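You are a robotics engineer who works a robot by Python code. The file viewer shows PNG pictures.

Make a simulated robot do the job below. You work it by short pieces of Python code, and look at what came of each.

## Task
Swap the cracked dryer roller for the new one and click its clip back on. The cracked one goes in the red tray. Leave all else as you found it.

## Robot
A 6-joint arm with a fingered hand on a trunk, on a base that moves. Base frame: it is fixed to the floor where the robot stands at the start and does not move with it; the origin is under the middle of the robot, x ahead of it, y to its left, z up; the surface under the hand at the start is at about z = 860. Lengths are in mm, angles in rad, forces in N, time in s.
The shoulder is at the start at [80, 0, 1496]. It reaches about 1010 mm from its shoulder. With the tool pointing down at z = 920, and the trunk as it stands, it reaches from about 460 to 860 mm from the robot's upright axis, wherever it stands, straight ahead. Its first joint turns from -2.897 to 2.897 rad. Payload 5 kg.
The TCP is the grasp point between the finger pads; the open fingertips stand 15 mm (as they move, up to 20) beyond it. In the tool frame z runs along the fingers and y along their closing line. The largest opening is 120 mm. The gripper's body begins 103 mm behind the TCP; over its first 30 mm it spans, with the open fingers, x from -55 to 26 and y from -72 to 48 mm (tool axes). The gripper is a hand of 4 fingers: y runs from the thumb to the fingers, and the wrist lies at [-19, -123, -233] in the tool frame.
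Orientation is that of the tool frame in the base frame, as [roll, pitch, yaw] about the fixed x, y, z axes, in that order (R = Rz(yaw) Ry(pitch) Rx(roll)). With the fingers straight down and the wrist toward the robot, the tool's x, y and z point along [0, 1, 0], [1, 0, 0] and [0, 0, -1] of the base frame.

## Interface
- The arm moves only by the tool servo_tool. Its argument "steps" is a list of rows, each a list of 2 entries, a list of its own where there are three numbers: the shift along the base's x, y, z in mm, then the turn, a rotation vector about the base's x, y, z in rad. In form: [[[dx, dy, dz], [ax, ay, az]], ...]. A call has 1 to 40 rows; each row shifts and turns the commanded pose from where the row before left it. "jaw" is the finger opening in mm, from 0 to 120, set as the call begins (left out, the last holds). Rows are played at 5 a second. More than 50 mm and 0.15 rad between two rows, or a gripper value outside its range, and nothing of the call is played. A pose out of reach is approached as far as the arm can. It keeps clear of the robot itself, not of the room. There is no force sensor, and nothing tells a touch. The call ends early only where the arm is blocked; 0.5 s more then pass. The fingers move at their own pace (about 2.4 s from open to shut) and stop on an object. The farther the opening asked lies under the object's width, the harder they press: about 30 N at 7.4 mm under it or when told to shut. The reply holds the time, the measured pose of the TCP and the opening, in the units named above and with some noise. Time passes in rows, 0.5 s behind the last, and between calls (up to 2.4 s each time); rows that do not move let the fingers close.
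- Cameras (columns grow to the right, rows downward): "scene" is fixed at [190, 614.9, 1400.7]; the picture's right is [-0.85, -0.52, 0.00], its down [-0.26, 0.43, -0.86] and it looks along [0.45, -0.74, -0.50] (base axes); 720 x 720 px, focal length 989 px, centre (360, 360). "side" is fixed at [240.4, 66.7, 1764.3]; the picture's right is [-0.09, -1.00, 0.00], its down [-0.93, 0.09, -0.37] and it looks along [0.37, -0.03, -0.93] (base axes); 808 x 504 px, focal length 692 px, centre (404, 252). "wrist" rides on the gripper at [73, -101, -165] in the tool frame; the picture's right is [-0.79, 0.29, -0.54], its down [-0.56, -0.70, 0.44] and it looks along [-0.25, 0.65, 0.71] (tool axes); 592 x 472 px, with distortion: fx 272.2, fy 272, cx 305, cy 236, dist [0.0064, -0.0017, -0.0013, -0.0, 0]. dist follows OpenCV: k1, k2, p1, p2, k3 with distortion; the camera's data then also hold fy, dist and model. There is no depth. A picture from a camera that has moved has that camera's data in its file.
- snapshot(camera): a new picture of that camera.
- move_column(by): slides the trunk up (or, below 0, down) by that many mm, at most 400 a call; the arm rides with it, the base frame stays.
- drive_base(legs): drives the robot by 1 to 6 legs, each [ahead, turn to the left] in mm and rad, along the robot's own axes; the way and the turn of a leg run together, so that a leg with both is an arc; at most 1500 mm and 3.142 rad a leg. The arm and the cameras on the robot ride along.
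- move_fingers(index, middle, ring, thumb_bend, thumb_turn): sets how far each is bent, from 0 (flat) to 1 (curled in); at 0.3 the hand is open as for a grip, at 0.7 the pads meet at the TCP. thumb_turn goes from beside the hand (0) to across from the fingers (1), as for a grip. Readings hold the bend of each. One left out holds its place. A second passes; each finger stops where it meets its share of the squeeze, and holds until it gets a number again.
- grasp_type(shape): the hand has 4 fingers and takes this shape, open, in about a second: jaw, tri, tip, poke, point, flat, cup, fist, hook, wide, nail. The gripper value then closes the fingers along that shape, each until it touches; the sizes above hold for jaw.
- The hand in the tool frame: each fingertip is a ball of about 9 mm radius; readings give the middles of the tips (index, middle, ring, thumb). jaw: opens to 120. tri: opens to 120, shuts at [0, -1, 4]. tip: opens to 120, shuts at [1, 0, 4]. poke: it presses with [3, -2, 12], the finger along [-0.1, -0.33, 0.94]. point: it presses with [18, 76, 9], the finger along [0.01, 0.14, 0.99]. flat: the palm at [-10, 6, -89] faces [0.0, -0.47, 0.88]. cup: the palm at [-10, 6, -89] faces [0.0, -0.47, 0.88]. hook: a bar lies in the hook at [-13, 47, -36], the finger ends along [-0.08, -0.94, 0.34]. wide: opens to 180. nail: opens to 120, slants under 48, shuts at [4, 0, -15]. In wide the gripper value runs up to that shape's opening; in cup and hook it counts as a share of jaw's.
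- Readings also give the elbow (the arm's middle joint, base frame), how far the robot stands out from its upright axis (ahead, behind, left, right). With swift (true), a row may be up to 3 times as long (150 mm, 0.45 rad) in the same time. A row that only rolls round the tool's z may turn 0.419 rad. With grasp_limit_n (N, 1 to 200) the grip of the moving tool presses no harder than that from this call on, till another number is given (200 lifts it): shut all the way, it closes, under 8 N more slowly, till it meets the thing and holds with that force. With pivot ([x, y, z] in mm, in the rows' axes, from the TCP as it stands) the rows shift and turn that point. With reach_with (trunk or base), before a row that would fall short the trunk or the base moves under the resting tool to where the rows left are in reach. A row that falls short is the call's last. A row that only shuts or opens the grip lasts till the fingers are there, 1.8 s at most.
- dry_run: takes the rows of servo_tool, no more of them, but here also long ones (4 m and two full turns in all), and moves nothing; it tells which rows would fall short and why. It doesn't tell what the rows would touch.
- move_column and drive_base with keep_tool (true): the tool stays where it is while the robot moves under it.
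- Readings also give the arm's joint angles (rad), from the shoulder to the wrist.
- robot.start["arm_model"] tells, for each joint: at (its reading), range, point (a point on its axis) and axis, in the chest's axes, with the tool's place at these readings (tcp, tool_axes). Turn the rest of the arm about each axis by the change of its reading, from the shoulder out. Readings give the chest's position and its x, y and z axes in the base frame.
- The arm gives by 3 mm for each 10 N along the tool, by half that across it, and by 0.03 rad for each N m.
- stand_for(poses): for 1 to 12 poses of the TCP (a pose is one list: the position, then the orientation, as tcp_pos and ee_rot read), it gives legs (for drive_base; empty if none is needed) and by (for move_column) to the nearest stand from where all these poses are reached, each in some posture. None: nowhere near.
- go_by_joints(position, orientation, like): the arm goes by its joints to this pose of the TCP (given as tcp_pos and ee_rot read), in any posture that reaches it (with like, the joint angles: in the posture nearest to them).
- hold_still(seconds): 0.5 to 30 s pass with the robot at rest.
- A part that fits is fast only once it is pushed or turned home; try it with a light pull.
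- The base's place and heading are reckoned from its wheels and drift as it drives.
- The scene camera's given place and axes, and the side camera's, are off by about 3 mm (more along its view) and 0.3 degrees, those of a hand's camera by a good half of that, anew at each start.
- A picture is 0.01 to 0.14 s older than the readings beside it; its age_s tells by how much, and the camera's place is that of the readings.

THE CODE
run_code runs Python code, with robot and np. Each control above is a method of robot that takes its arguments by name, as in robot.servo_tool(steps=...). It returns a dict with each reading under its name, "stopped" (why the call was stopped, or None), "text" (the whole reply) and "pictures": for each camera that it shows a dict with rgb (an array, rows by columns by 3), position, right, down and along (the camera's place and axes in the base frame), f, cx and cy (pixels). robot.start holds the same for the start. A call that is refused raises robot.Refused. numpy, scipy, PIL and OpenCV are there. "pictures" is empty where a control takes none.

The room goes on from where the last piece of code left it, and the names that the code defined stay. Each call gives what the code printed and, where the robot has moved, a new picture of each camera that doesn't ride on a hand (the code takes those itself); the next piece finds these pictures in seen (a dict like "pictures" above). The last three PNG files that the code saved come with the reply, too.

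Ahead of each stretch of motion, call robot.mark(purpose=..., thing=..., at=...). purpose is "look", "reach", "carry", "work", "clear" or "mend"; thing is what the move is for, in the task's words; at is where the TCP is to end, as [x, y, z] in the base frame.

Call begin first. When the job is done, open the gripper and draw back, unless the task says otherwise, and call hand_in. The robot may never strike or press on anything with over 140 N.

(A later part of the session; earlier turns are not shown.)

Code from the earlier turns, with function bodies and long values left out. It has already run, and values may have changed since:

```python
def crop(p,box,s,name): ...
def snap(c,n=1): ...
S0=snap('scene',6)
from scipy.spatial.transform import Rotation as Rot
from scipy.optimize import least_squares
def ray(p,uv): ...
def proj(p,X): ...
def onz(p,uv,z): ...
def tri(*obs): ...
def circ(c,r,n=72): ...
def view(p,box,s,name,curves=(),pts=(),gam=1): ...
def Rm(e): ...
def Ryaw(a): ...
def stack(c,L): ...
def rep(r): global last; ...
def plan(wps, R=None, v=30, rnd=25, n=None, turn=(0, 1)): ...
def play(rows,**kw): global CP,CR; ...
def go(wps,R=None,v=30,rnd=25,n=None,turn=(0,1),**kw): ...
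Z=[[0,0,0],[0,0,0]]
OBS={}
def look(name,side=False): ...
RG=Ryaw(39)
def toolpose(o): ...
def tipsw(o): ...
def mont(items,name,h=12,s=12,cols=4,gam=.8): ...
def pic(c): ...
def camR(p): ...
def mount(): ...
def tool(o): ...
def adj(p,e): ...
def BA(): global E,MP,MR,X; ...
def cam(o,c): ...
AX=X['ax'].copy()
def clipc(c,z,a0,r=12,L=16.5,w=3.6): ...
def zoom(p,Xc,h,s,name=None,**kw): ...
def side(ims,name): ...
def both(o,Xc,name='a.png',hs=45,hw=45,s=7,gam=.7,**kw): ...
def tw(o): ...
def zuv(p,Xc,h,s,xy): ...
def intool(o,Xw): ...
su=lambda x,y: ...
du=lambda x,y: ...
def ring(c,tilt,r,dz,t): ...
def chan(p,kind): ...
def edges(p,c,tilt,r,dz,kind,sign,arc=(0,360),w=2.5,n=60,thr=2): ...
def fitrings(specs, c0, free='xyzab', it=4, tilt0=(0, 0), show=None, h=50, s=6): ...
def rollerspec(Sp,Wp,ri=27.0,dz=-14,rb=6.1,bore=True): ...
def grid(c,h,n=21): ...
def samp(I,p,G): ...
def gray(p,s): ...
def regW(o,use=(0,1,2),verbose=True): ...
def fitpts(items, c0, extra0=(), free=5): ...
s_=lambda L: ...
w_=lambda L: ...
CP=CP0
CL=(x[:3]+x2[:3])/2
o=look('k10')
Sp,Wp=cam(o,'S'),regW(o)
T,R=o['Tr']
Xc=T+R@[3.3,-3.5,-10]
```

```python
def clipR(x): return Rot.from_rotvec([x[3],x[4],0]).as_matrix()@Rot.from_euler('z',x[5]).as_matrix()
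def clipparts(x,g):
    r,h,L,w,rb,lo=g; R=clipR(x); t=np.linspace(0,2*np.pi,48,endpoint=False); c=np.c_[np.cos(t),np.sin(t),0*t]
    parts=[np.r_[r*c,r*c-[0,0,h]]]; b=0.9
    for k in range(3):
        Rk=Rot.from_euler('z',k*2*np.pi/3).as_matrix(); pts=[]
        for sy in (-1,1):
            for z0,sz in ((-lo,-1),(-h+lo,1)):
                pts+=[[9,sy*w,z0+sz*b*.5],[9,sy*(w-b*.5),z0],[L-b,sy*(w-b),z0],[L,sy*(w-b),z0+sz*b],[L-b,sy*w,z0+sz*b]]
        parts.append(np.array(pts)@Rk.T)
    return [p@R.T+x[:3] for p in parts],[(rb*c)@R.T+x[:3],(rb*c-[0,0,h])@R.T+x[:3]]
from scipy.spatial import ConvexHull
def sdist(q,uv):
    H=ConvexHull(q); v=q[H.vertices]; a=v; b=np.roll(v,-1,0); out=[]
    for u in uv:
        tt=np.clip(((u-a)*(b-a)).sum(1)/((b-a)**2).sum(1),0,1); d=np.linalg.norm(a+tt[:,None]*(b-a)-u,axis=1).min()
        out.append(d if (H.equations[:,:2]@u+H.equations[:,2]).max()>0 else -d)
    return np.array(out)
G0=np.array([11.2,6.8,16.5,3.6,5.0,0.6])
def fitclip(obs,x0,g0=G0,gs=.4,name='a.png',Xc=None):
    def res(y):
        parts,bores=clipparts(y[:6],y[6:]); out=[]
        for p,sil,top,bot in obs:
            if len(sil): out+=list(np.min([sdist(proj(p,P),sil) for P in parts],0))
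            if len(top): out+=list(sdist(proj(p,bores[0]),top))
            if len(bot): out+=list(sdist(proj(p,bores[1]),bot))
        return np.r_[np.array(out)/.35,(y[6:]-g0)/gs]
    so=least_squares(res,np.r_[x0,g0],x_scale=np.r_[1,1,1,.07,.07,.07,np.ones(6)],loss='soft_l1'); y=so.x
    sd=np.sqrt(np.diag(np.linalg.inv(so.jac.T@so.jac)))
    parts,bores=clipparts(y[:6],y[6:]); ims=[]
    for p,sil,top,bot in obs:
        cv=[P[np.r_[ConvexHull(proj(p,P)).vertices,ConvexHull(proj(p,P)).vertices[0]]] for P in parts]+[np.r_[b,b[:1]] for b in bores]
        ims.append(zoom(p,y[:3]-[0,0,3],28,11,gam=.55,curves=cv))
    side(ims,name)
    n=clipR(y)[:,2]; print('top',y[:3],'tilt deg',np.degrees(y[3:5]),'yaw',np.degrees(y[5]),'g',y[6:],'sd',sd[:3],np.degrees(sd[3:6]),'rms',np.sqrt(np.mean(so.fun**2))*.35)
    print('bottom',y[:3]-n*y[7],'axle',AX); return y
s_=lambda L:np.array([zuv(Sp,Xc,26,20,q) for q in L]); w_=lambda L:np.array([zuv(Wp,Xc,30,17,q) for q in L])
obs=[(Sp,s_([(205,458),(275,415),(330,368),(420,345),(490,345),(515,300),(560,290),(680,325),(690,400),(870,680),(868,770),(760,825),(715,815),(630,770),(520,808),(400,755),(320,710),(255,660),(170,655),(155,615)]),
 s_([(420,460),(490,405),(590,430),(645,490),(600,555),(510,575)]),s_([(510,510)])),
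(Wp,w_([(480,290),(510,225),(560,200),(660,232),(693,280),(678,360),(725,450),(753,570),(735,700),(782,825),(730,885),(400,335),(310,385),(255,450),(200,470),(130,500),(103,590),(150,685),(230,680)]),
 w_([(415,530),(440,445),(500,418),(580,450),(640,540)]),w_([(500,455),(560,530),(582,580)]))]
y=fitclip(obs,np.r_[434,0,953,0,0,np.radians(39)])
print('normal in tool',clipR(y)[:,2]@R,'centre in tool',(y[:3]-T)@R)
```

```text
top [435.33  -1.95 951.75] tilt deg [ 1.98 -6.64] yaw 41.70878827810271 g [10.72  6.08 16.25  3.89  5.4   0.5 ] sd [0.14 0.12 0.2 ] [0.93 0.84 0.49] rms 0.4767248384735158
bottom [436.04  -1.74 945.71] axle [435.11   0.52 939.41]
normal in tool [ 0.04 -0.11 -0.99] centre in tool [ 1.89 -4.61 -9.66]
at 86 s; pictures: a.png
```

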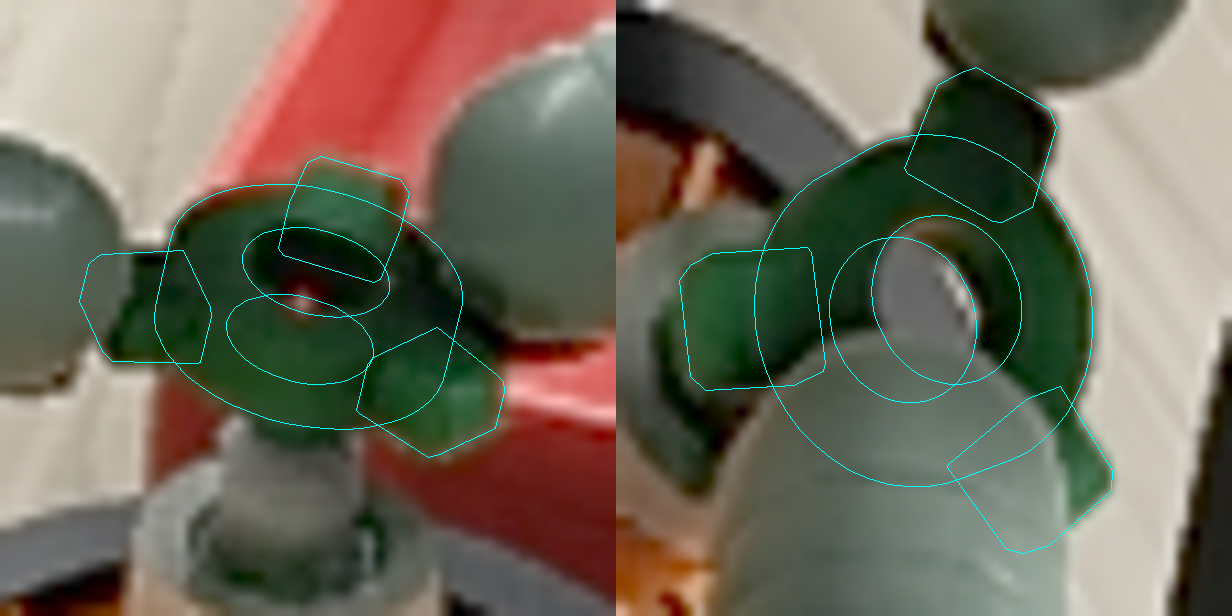

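```python
def about(Pw,Tn,shift,rv,n):
    # rows that shift point Pw and turn the tool about it
    rows=[]; arm=np.array(Tn)-Pw; dR=Rot.from_rotvec(np.array(rv)/n).as_matrix()
    for i in range(n):
        a2=dR@arm; rows.append([(np.array(shift)/n+a2-arm).tolist(),(np.array(rv)/n).tolist()]); arm=a2
    return rows
bot=y[:3]-clipR(y)[:,2]*y[7]
play(about(bot,T,[AX[0]-bot[0],AX[1]-bot[1],-3.2],[-y[3]*.95,-y[4]*.95,0],3))
o=look('k11'); Sp,Wp=cam(o,'S'),regW(o); T,R=o['Tr']
Xc=np.array([AX[0],AX[1],946.])
zoom(Sp,Xc,26,20,'a.png',gam=.55); zoom(Wp,Xc,30,17,'b.png',gam=.55)
```

```text
t 87.3 tcp [440.6, 0.7, 939.6] rot [-3.037, -0.041, 2.25] w 20.7 stopped None | cmd [439.45   2.14 939.34]
  tips [[3.3, 17.4, -14.9], [-10.6, -2.6, -67.1], [-32.2, -4.8, -75.7], [3.1, -23.5, -16.3]] bend [0.73, 1.0, 1.0, 0.48, 1.0]
  q [0.265, -0.134, 0.0, 2.101, 0.456, -1.648, -0.824] chest [-0.4, 1.0, 1496.4]
reg [ 0.15  0.57 -0.31] [-0.58  0.38  1.21] [0.98 0.99 0.99] tcp [439.18   2.21 938.9 ] tcp-cmd [-0.27  0.07 -0.44]
at 87 s; pictures: scene, side, a.png, b.png
```

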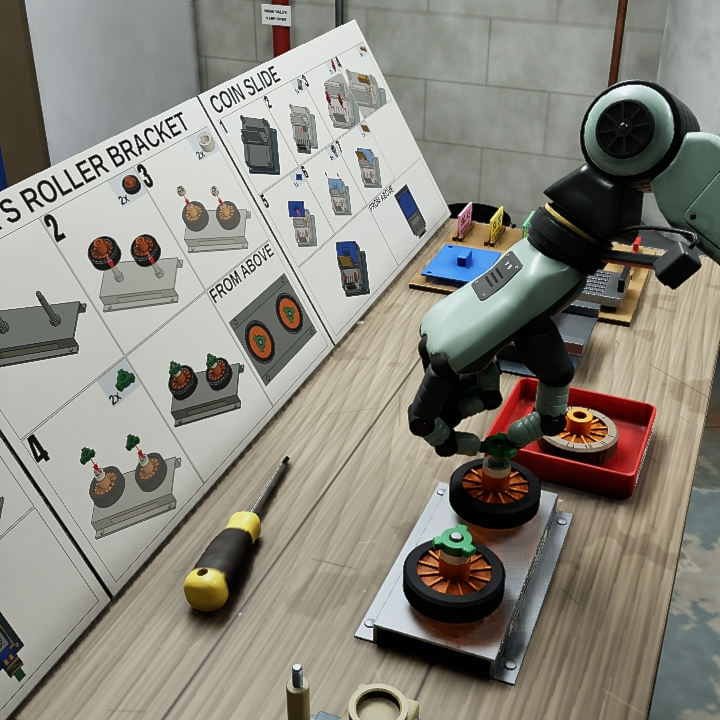

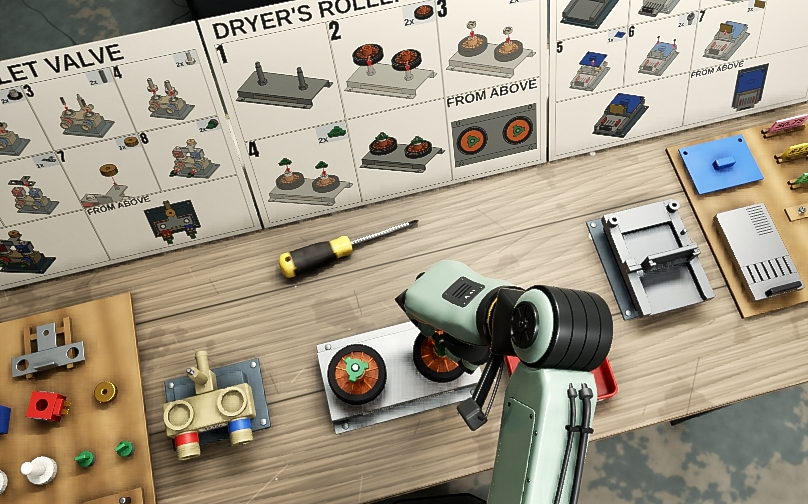

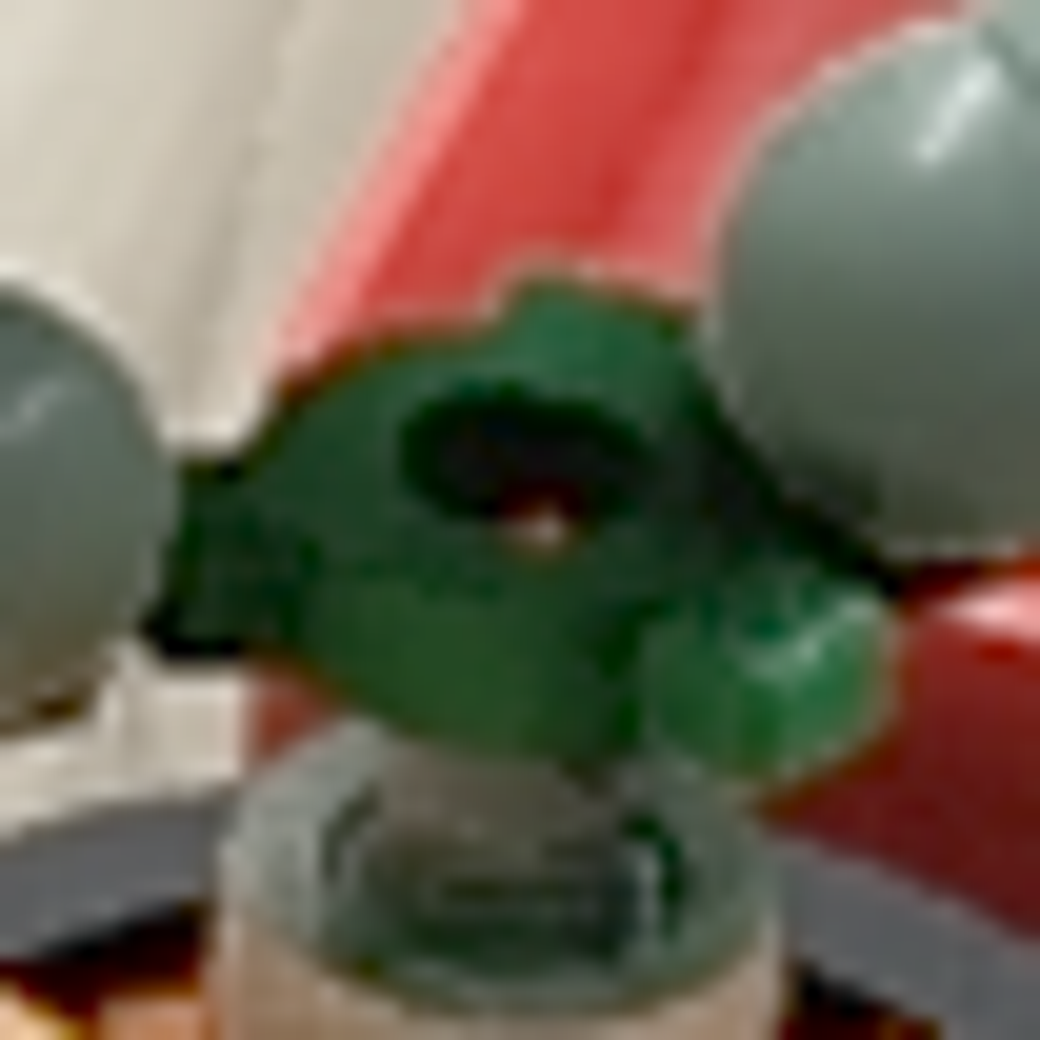

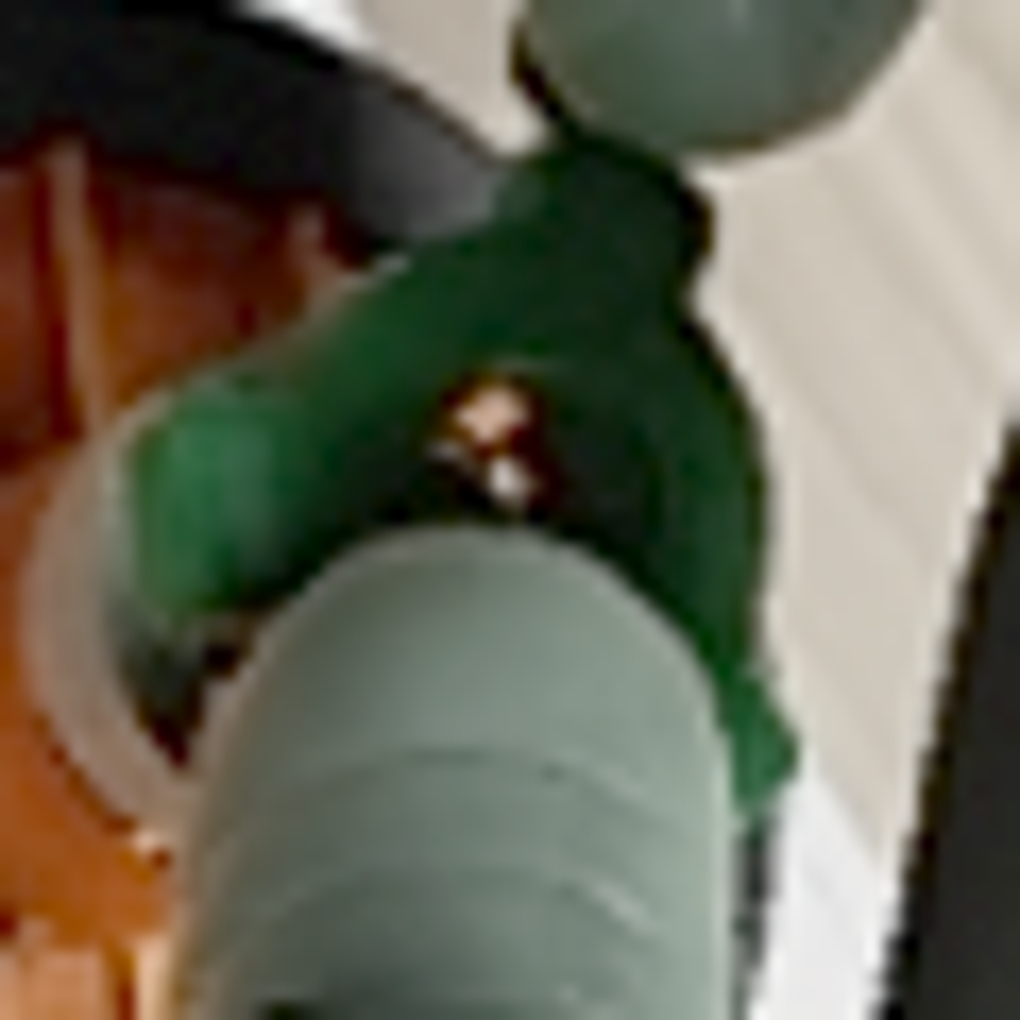

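```python
s_=lambda L:np.array([zuv(Sp,Xc,26,20,q) for q in L]); w_=lambda L:np.array([zuv(Wp,Xc,30,17,q) for q in L])
obs=[(Sp,s_([(190,462),(260,425),(320,362),(400,332),(480,325),(505,295),(550,277),(680,305),(893,620),(885,700),(790,780),(720,775),(480,758),(400,735),(320,690),(240,658),(165,655)]),
 s_([(400,450),(440,398),(510,385),(600,415),(652,470),(600,520),(450,515)]),s_([(540,495)])),
(Wp,w_([(500,205),(540,160),(590,135),(690,180),(712,225),(695,300),(745,390),(772,510),(752,650),(797,760),(755,812),(410,262),(320,325),(220,385),(140,440),(128,500),(170,610)]),
 w_([(440,430),(470,375),(520,360),(610,400),(655,480)]),w_([(530,400),(555,470)]))]
y2=fitclip(obs,np.r_[435,0.5,948.5,0,0,np.radians(41)],g0=np.array([10.9,6.3,16.3,3.8,5.2,.5]),gs=.25)
print('normal in tool',clipR(y2)[:,2]@R,'centre in tool',(y2[:3]-T)@R)
```

```text
top [435.2    0.83 949.1 ] tilt deg [1.94 0.26] yaw 41.182691574128626 g [10.79  6.47 16.32  3.88  5.25  0.49] sd [0.14 0.15 0.19] [1.16 1.08 0.73] rms 0.5081395532607905
bottom [435.17   1.05 942.63] axle [435.11   0.52 939.41]
normal in tool [ 0.01 -0.12 -0.99] centre in tool [ 1.84 -4.99 -9.67]
at 87 s; pictures: a.png
```

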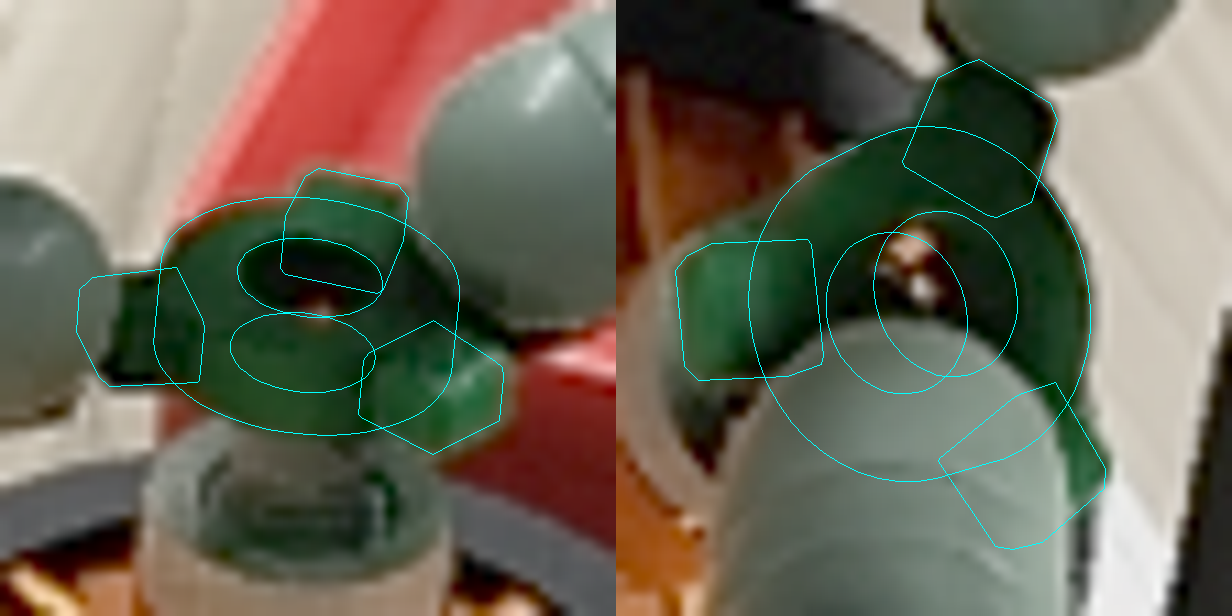

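```python
robot.mark(purpose='work',thing='clip, clicked onto the axle',at=[439.4,1.7,926])
play([[[0,-0.4,-1.5],[0,0,0]]]+[[[0,0,-1.5],[0,0,0]]]*4)
o=look('k12'); Sp,Wp=cam(o,'S'),regW(o); T,R=o['Tr']
def clipview(o,ztop,name='a.png',yaw=41):
    Sp,Wp=cam(o,'S'),o['Wr']; parts,bores=clipparts(np.r_[AX[0],AX[1],ztop,0,0,np.radians(yaw)],y2[6:]); ims=[]
    for p in (Sp,Wp):
        cv=[P[np.r_[ConvexHull(proj(p,P)).vertices,ConvexHull(proj(p,P)).vertices[0]]] for P in parts]+[np.r_[bores[0],bores[0][:1]]]
        ims.append(zoom(p,[AX[0],AX[1],935],30,10,gam=.55,curves=cv))
    side(ims,name)
clipview(o,941.6)
side([zoom(p,[AX[0],AX[1],935],30,10,gam=.55) for p in (Sp,Wp)],'b.png')
```

```text
t 88.6 tcp [439.5, 1.6, 932.1] rot [-3.037, -0.04, 2.248] w 20.7 stopped None | cmd [439.45   1.74 931.84]
  tips [[3.3, 17.4, -14.9], [-10.6, -2.6, -67.1], [-32.2, -4.8, -75.7], [3.1, -23.5, -16.3]] bend [0.73, 1.0, 1.0, 0.48, 1.0]
  q [0.269, -0.14, 0.0, 2.082, 0.456, -1.627, -0.836] chest [-0.7, 1.1, 1496.4]
reg [-0.    1.33 -1.74] [-1.08 -0.01  0.53] [0.98 0.99 0.99] tcp [438.75   1.33 931.05] tcp-cmd [-0.7  -0.4  -0.78]
at 89 s; pictures: scene, side, a.png, b.png
```

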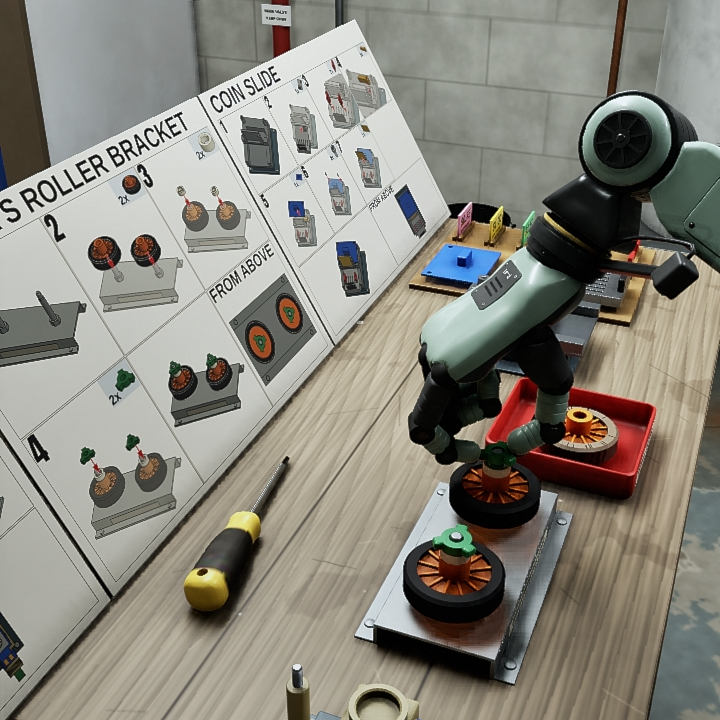

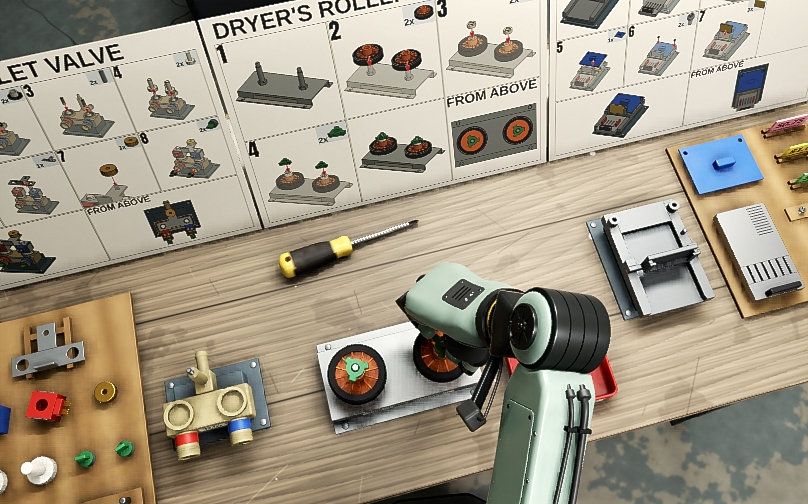

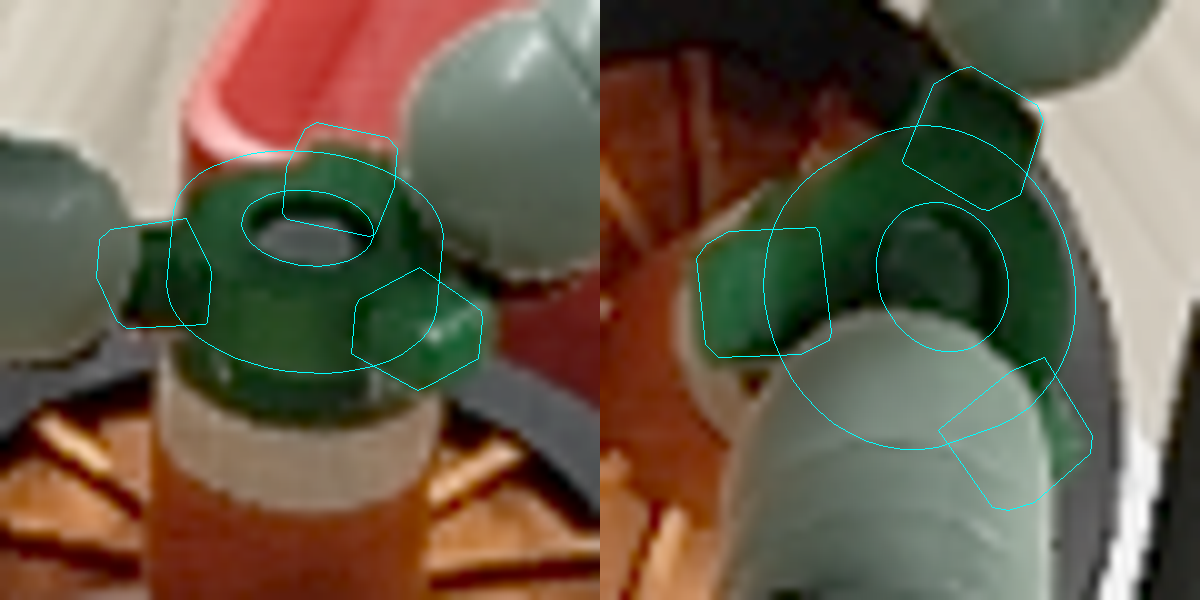

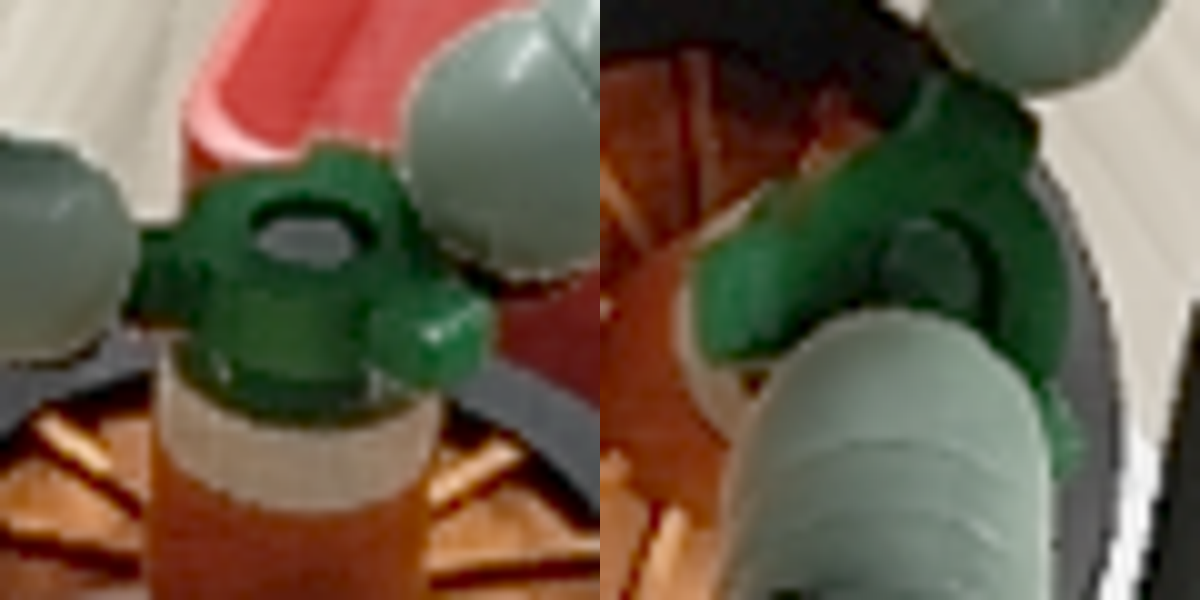

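```python
play([[[0.1,0,-1.5],[0,0,0]]]*3+[[[0,0,-1.0],[0,0,0]]])
o=look('k13'); Sp,Wp=cam(o,'S'),regW(o); T,R=o['Tr']
def cmpview(o,name='b.png'):
    side([zoom(p,[AX[0],AX[1],935],24,9,gam=.55) for p in (cam(OBS['c2'],'S'),cam(o,'S'),o['Wr'])],name)
clipview(o,937.3); cmpview(o)
```

```text
t 89.7 tcp [439.8, 2.6, 927.7] rot [-3.039, -0.041, 2.25] w 20.9 stopped None | cmd [439.75   1.74 926.34]
  tips [[3.7, 18.9, -15.1], [-10.6, -2.6, -67.1], [-32.2, -4.8, -75.7], [2.6, -22.5, -16.3]] bend [0.72, 1.0, 1.0, 0.48, 1.0]
  q [0.269, -0.141, 0.0, 2.072, 0.456, -1.616, -0.841] chest [-0.2, -0.4, 1495.3]
reg [ 0.15  0.36 -1.13] [-0.67  0.62  0.45] [0.97 0.98 0.98] tcp [438.32   1.46 927.33] tcp-cmd [-1.43 -0.28  0.99]
at 90 s; pictures: scene, side, a.png, b.png
```

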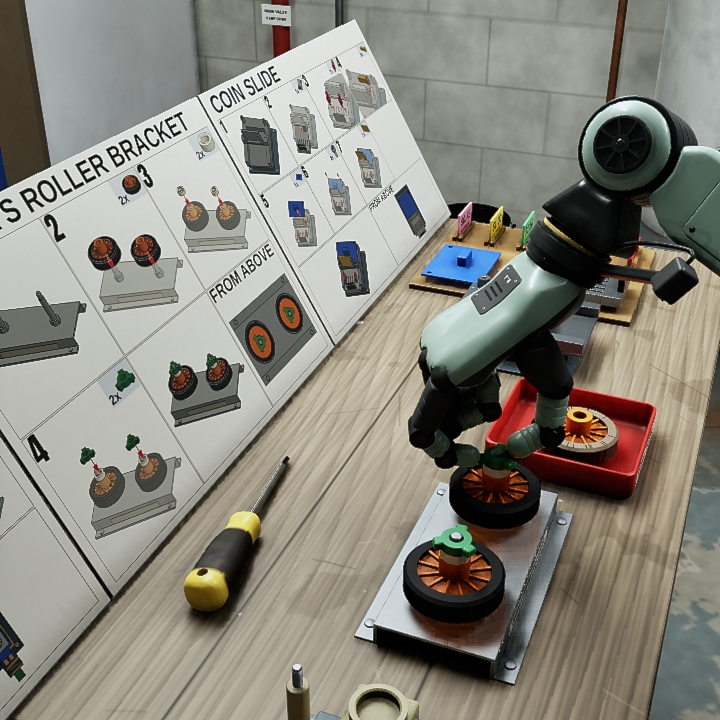

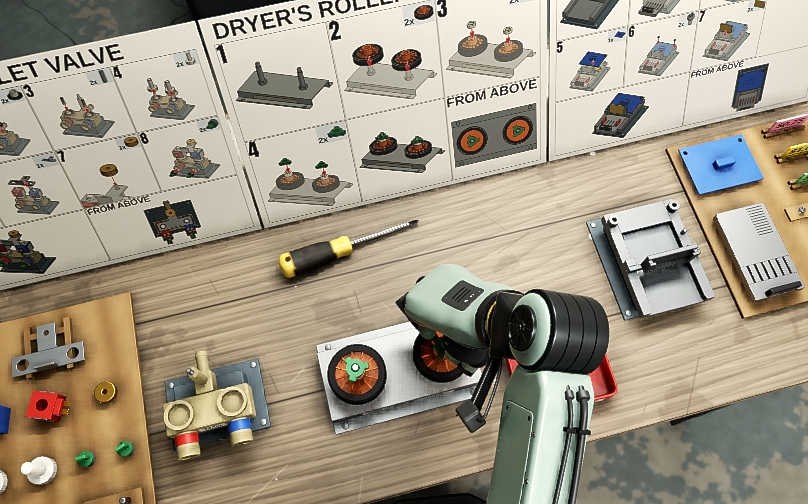

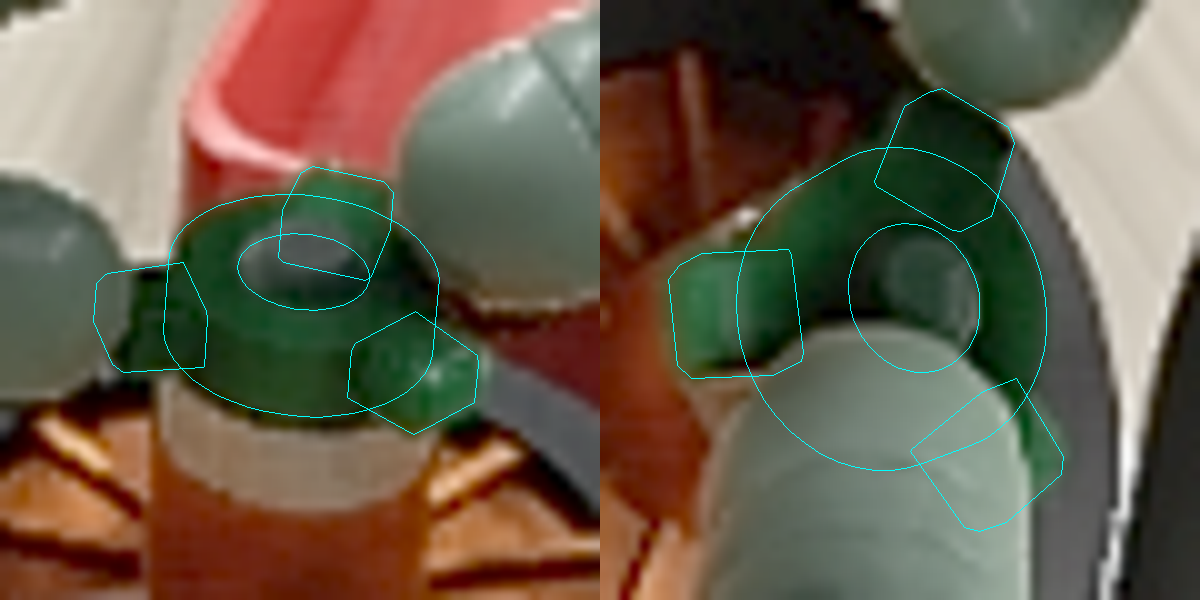

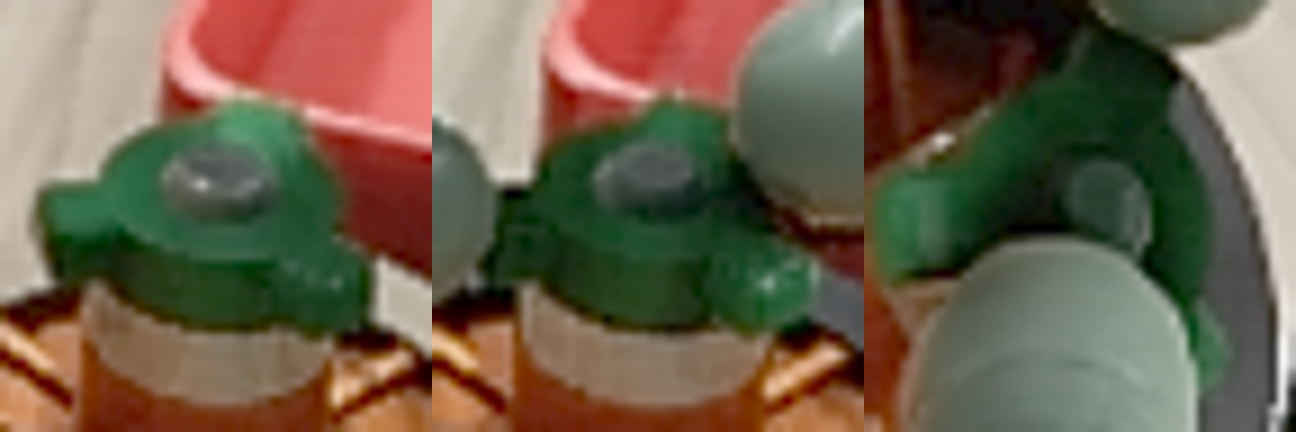

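```python
play([Z]+[[[0,0,-1.2],[0,0,0]]]*3,jaw=0,grasp_limit_n=10)
o=look('k14'); Sp,Wp=cam(o,'S'),regW(o); T,R=o['Tr']
clipview(o,937.3); cmpview(o)
```

```text
t 90.6 tcp [439.7, 2.4, 927.2] rot [-3.039, -0.037, 2.252] w 21.8 stopped None | cmd [439.75   1.74 922.74]
  tips [[3.7, 18.9, -15.1], [-10.9, -2.7, -68.3], [-32.1, -5.0, -76.5], [2.9, -22.6, -17.3]] bend [0.73, 1.0, 1.0, 0.48, 1.0]
  q [0.269, -0.141, 0.0, 2.07, 0.456, -1.613, -0.846] chest [-2.7, -0.3, 1496.2]
reg [-0.54  1.04  0.23] [-0.61  0.47 -0.33] [0.98 0.99 0.98] tcp [438.3    1.22 926.89] tcp-cmd [-1.45 -0.51  4.16]
at 91 s; pictures: scene, side, a.png, b.png
```

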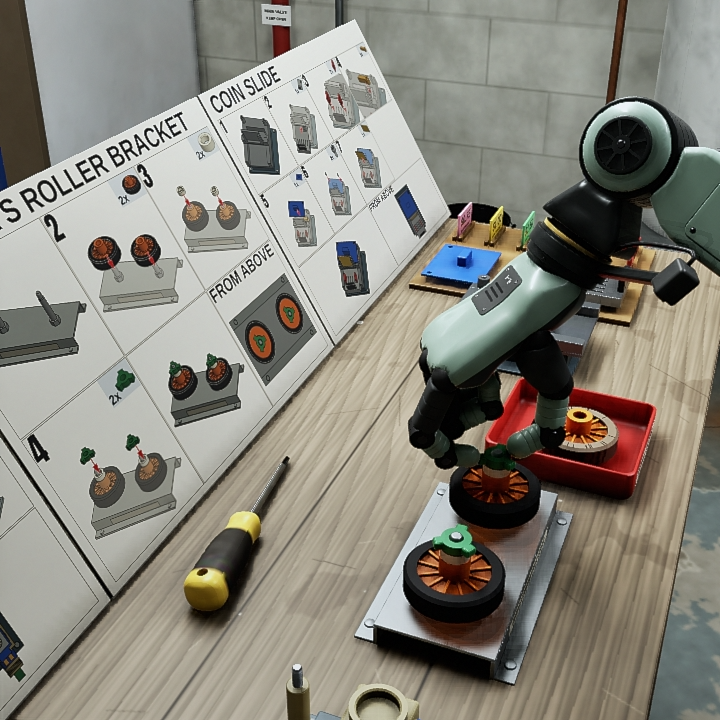

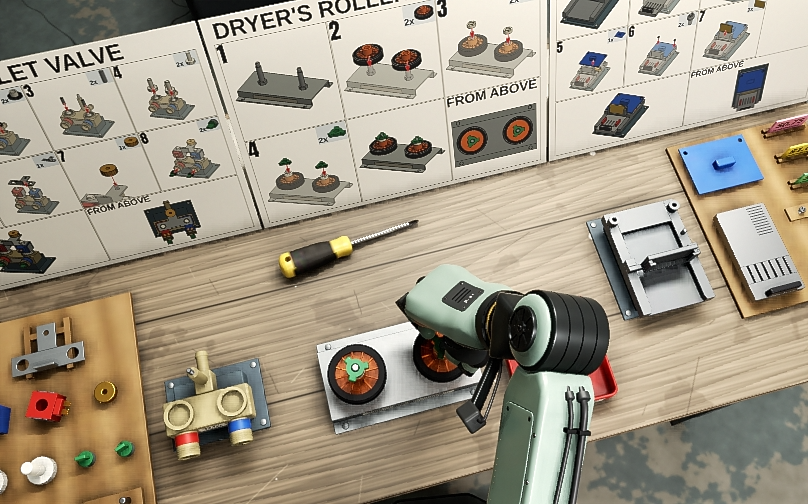

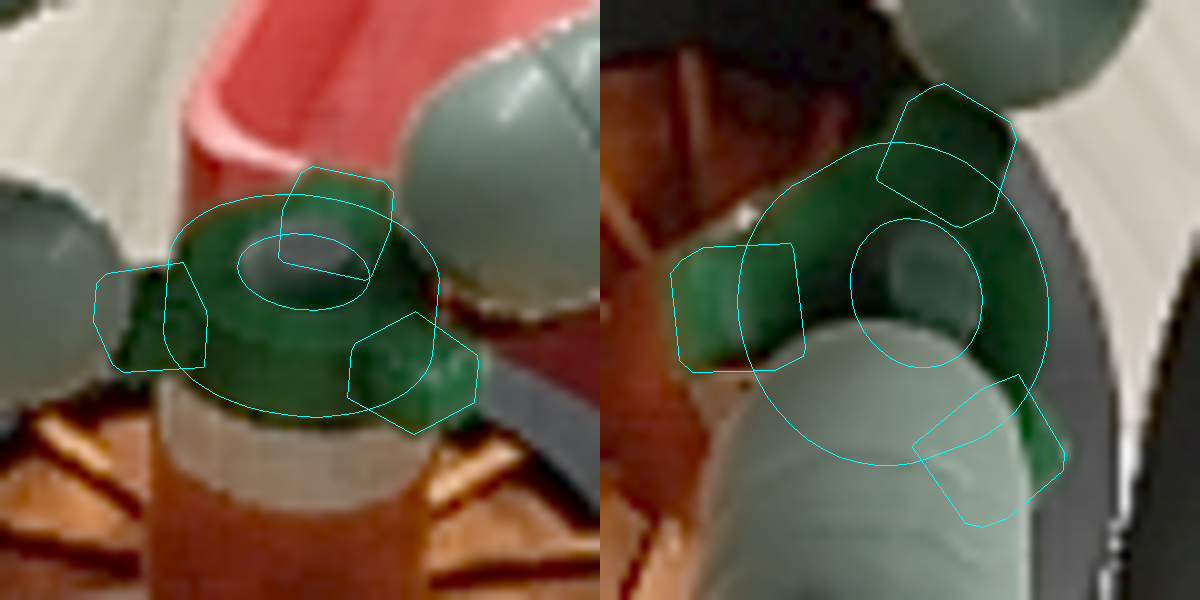

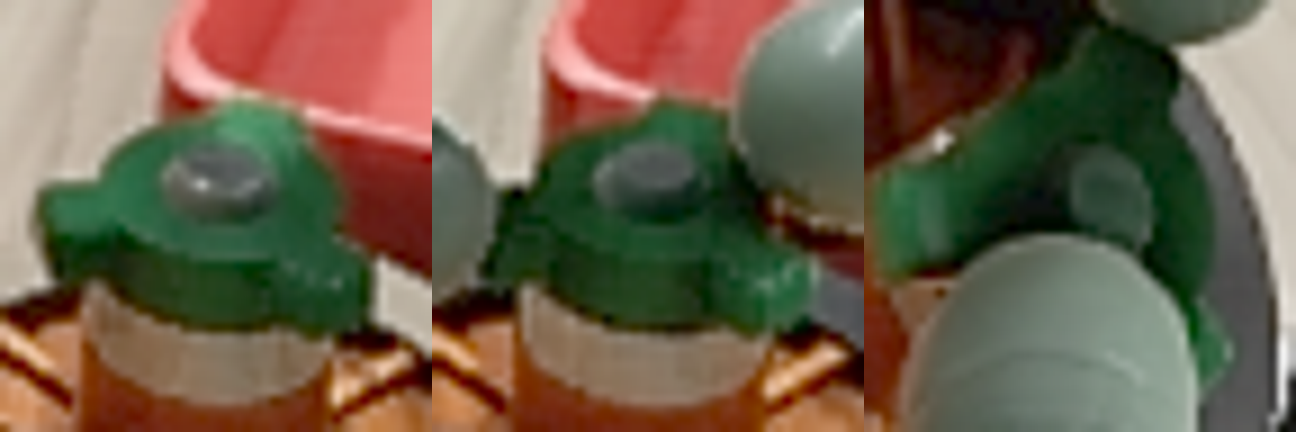

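```python
robot.mark(purpose='work',thing='clip, light pull to check',at=[439.2,1.7,929.4])
play([[[-0.2,0,2.5],[0,0,0]],[[-0.2,0,2.3],[0,0,0]],[[0,0,1.1],[0,0,0]],[[0,0,0.8],[0,0,0]],Z])
o=look('k15'); Sp,Wp=cam(o,'S'),regW(o); T,R=o['Tr']
cmpview(o)
def prof(k):
    p=OBS[k]['S']; a=p['rgb'][440:485,495:501].astype(float).mean(1); return a
def edge(k):
    a=prof(k); s=a[:,0]; seg=s[24:33]; m=(seg[:3].min()+seg[-2:].max())/2; i=np.argmax((seg>m)&(np.arange(9)>=seg.argmin())); return 440+24+i-1+(m-seg[i-1])/(seg[i]-seg[i-1])
for k in ('c2','k12','k13','k14','k15'): print(k,round(edge(k),2),prof(k)[18:36,0].round())
```

```text
t 91.7 tcp [439.7, 2.5, 927.9] rot [-3.038, -0.04, 2.251] w 21.1 stopped None | cmd [439.35   1.74 929.44]
  tips [[3.7, 18.9, -15.1], [-10.9, -2.7, -68.3], [-32.1, -5.0, -76.5], [3.3, -21.8, -15.8]] bend [0.72, 1.0, 1.0, 0.48, 1.0]
  q [0.269, -0.143, 0.0, 2.075, 0.456, -1.618, -0.841] chest [0.6, 0.5, 1496.2]
reg [ 0.1   1.13 -0.2 ] [-0.87  0.87  0.33] [0.98 0.98 0.98] tcp [438.18   1.34 927.53] tcp-cmd [-1.17 -0.4  -1.9 ]
c2 469.49 [16. 13. 14. 18.  2.  4.  6.  7.  6.  8. 10. 14. 70. 77. 75. 78. 79. 80.]
k12 469.57 [ 7.  7.  8.  7.  8. 10. 10.  2.  4.  4.  5. 17. 65. 84. 86. 87. 88. 87.]
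k13 469.73 [ 9.  6.  6.  9.  6.  7.  8.  8.  8.  8. 12. 10. 57. 82. 81. 84. 83. 86.]
k14 469.7 [ 8.  5.  5.  8.  4.  6.  7.  7.  7.  8. 12. 10. 58. 81. 81. 84. 83. 86.]
k15 469.69 [10.  6.  6.  9.  5.  6.  7.  7.  8.  8. 12. 11. 62. 86. 83. 86. 84. 86.]
at 92 s; pictures: scene, side, b.png
```

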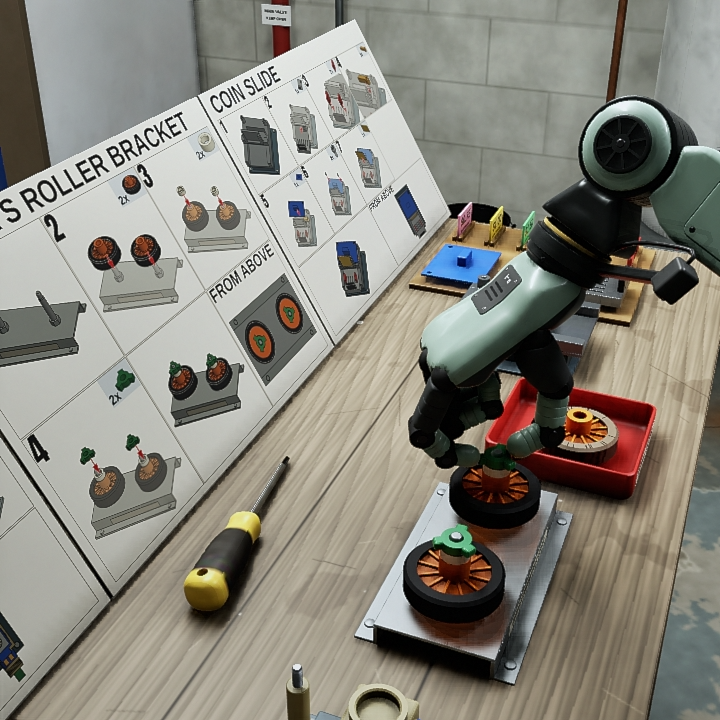

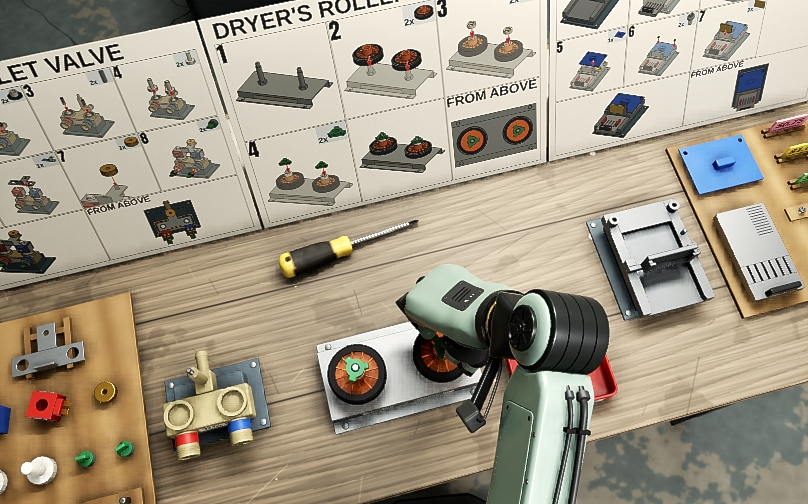

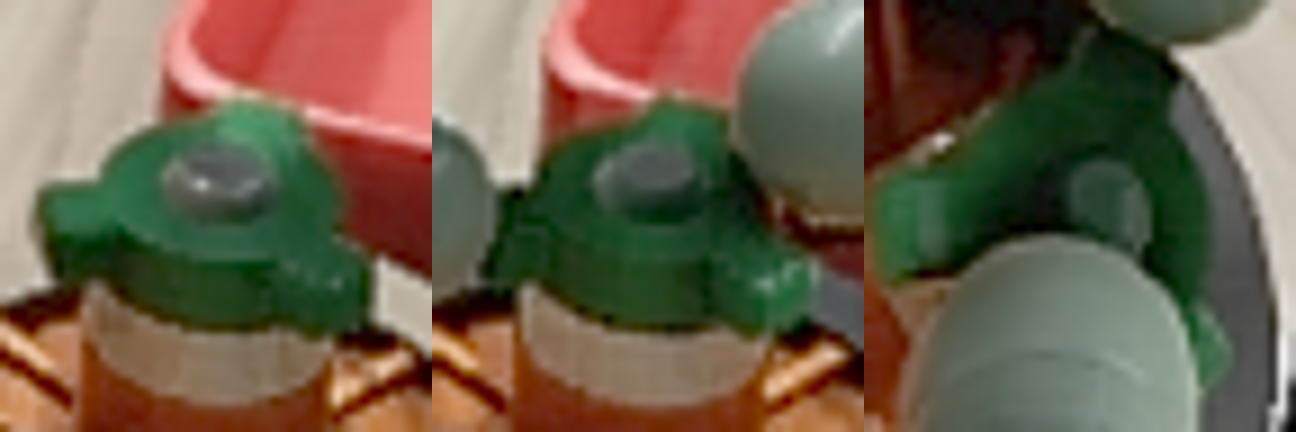

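```python
play([[[0,0,0.8],[0,0,0]],Z])
o=look('k16'); Sp,Wp=cam(o,'S'),regW(o); T,R=o['Tr']
cmpview(o)
for k in ('k14','k15','k16'): print(k,round(edge(k),2),prof(k)[4:36,0].round())
```

```text
t 92.2 tcp [439.7, 2.5, 928.2] rot [-3.038, -0.04, 2.251] w 20.7 stopped None | cmd [439.35   1.74 930.24]
  tips [[3.7, 18.9, -15.1], [-10.9, -2.7, -68.3], [-32.1, -5.0, -76.5], [3.3, -21.8, -15.8]] bend [0.72, 1.0, 1.0, 0.48, 1.0]
  q [0.271, -0.141, 0.0, 2.075, 0.456, -1.621, -0.843] chest [0.7, 0.9, 1496.2]
reg [ 0.03  1.05 -0.23] [-0.87  0.99  0.16] [0.98 0.99 0.98] tcp [438.19   1.32 927.87] tcp-cmd [-1.16 -0.42 -2.37]
k14 469.7 [76. 39. 18. 10. 18. 33. 32. 30. 31. 27. 10.  4.  1.  0.  8.  5.  5.  8.  4.  6.  7.  7.  7.  8. 12. 10. 58. 81. 81. 84. 83. 86.]
k15 469.69 [73. 38. 19. 13. 19. 31. 31. 30. 31. 27. 10.  4.  0.  0. 10.  6.  6.  9.  5.  6.  7.  7.  8.  8. 12. 11. 62. 86. 83. 86. 84. 86.]
k16 469.7 [74. 38. 20. 14. 19. 29. 34. 29. 31. 27. 10.  4.  0.  0.  8.  5.  5.  8.  2.  4.  6.  6.  6.  8. 10. 10. 59. 82. 83. 86. 84. 87.]
at 92 s; pictures: scene, side, b.png
```

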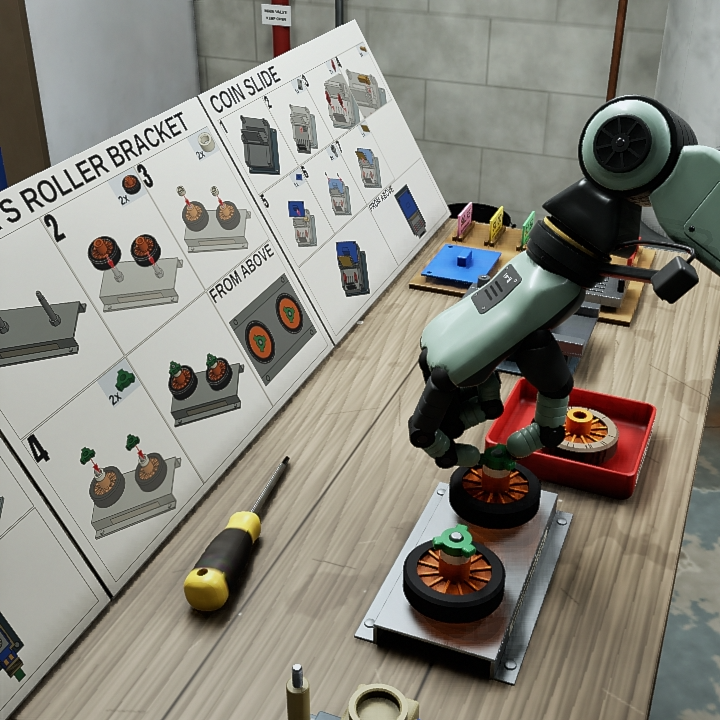

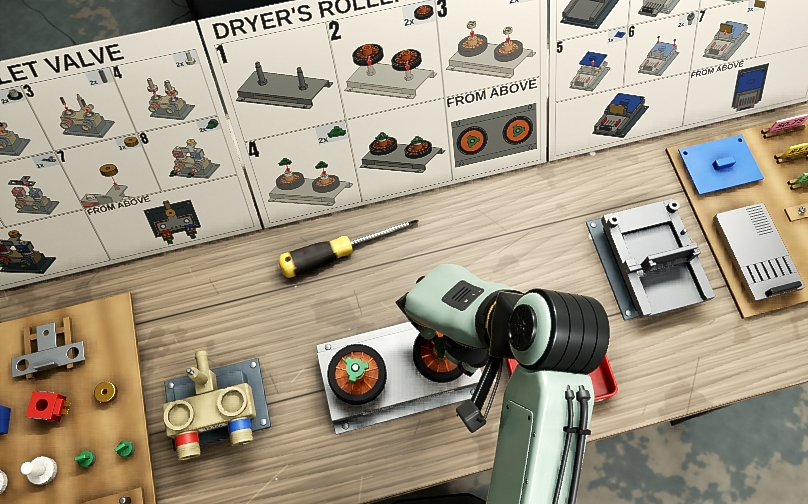

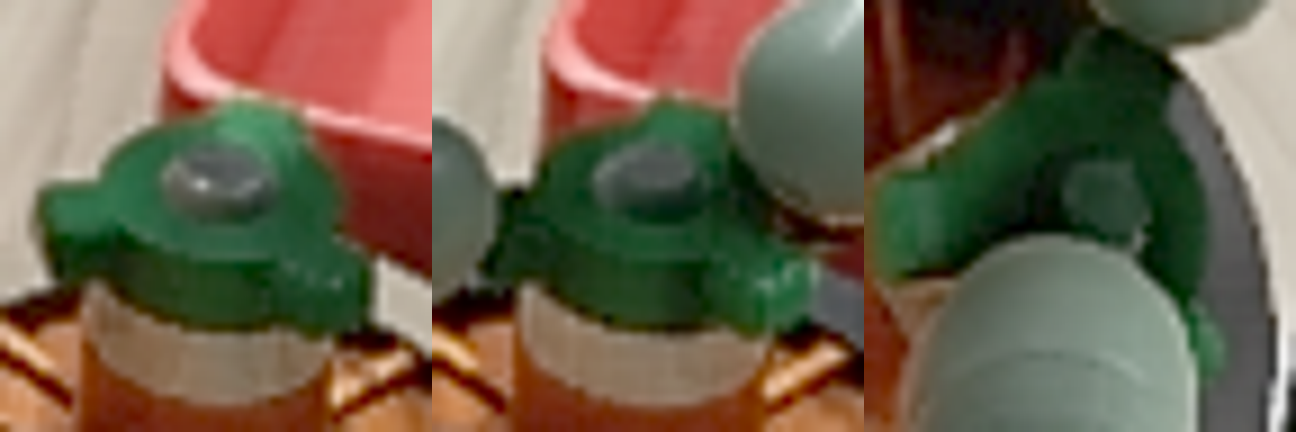

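```python
robot.mark(purpose='clear',thing='clip',at=[500,-110,1070])
play([[[0,0,-2.0],[0,0,0]]])
play([Z,Z]+plan([[CP[0],CP[1],975]],v=20),jaw=42)
go([[CP[0],CP[1],1030],[500,-110,1070]],RG,v=32,rnd=45,jaw=110)
o=look('end',True); Sp,Dp=cam(o,'S'),cam(o,'D')
side([view(S0,(380,370,670,690),2.4,None),view(o['S'],(380,370,670,690),2.4,None)],'a.png')
side([view(S0,(470,435,525,490),12,None,gam=.7),view(o['S'],(470,435,525,490),12,None,gam=.7)],'b.png')
print(edge('end'))
```

```text
t 92.6 tcp [439.8, 2.5, 928.1] rot [-3.038, -0.04, 2.251] w 20.7 stopped None | cmd [439.35   1.74 928.24]
  tips [[3.7, 18.9, -15.1], [-10.9, -2.7, -68.3], [-32.1, -5.0, -76.5], [3.3, -21.8, -15.8]] bend [0.72, 1.0, 1.0, 0.48, 1.0]
  q [0.267, -0.143, 0.0, 2.075, 0.454, -1.618, -0.841] chest [0.2, 0.3, 1496.4]
t 95.2 tcp [439.5, 2.1, 973.3] rot [-3.039, -0.038, 2.25] w 41.6 stopped None | cmd [439.35   1.74 975.  ]
  tips [[2.9, 29.6, -14.2], [-10.6, -4.4, -56.1], [-33.4, -8.0, -66.5], [2.6, -31.3, -17.0]] bend [0.66, 0.93, 0.95, 0.47, 1.0]
  q [0.267, -0.106, 0.0, 2.182, 0.461, -1.745, -0.777] chest [0.4, 0.4, 1496.3]
t 97.3 tcp [499.5, -110.5, 1069.6] rot [-3.136, -0.001, 2.252] w 111.3 stopped None | cmd [ 500. -110. 1070.]
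  tips [[0.4, 63.4, 5.6], [-10.6, -4.4, -56.1], [-33.4, -8.0, -66.5], [-0.2, -66.2, 3.6]] bend [0.32, 0.93, 0.95, 0.33, 0.98]
  q [0.543, 0.19, 0.0, 2.115, 0.658, -1.969, -0.857] chest [0.4, 0.3, 1496.3]
469.6757188498403
at 97 s; pictures: scene, side, a.png, b.png
```

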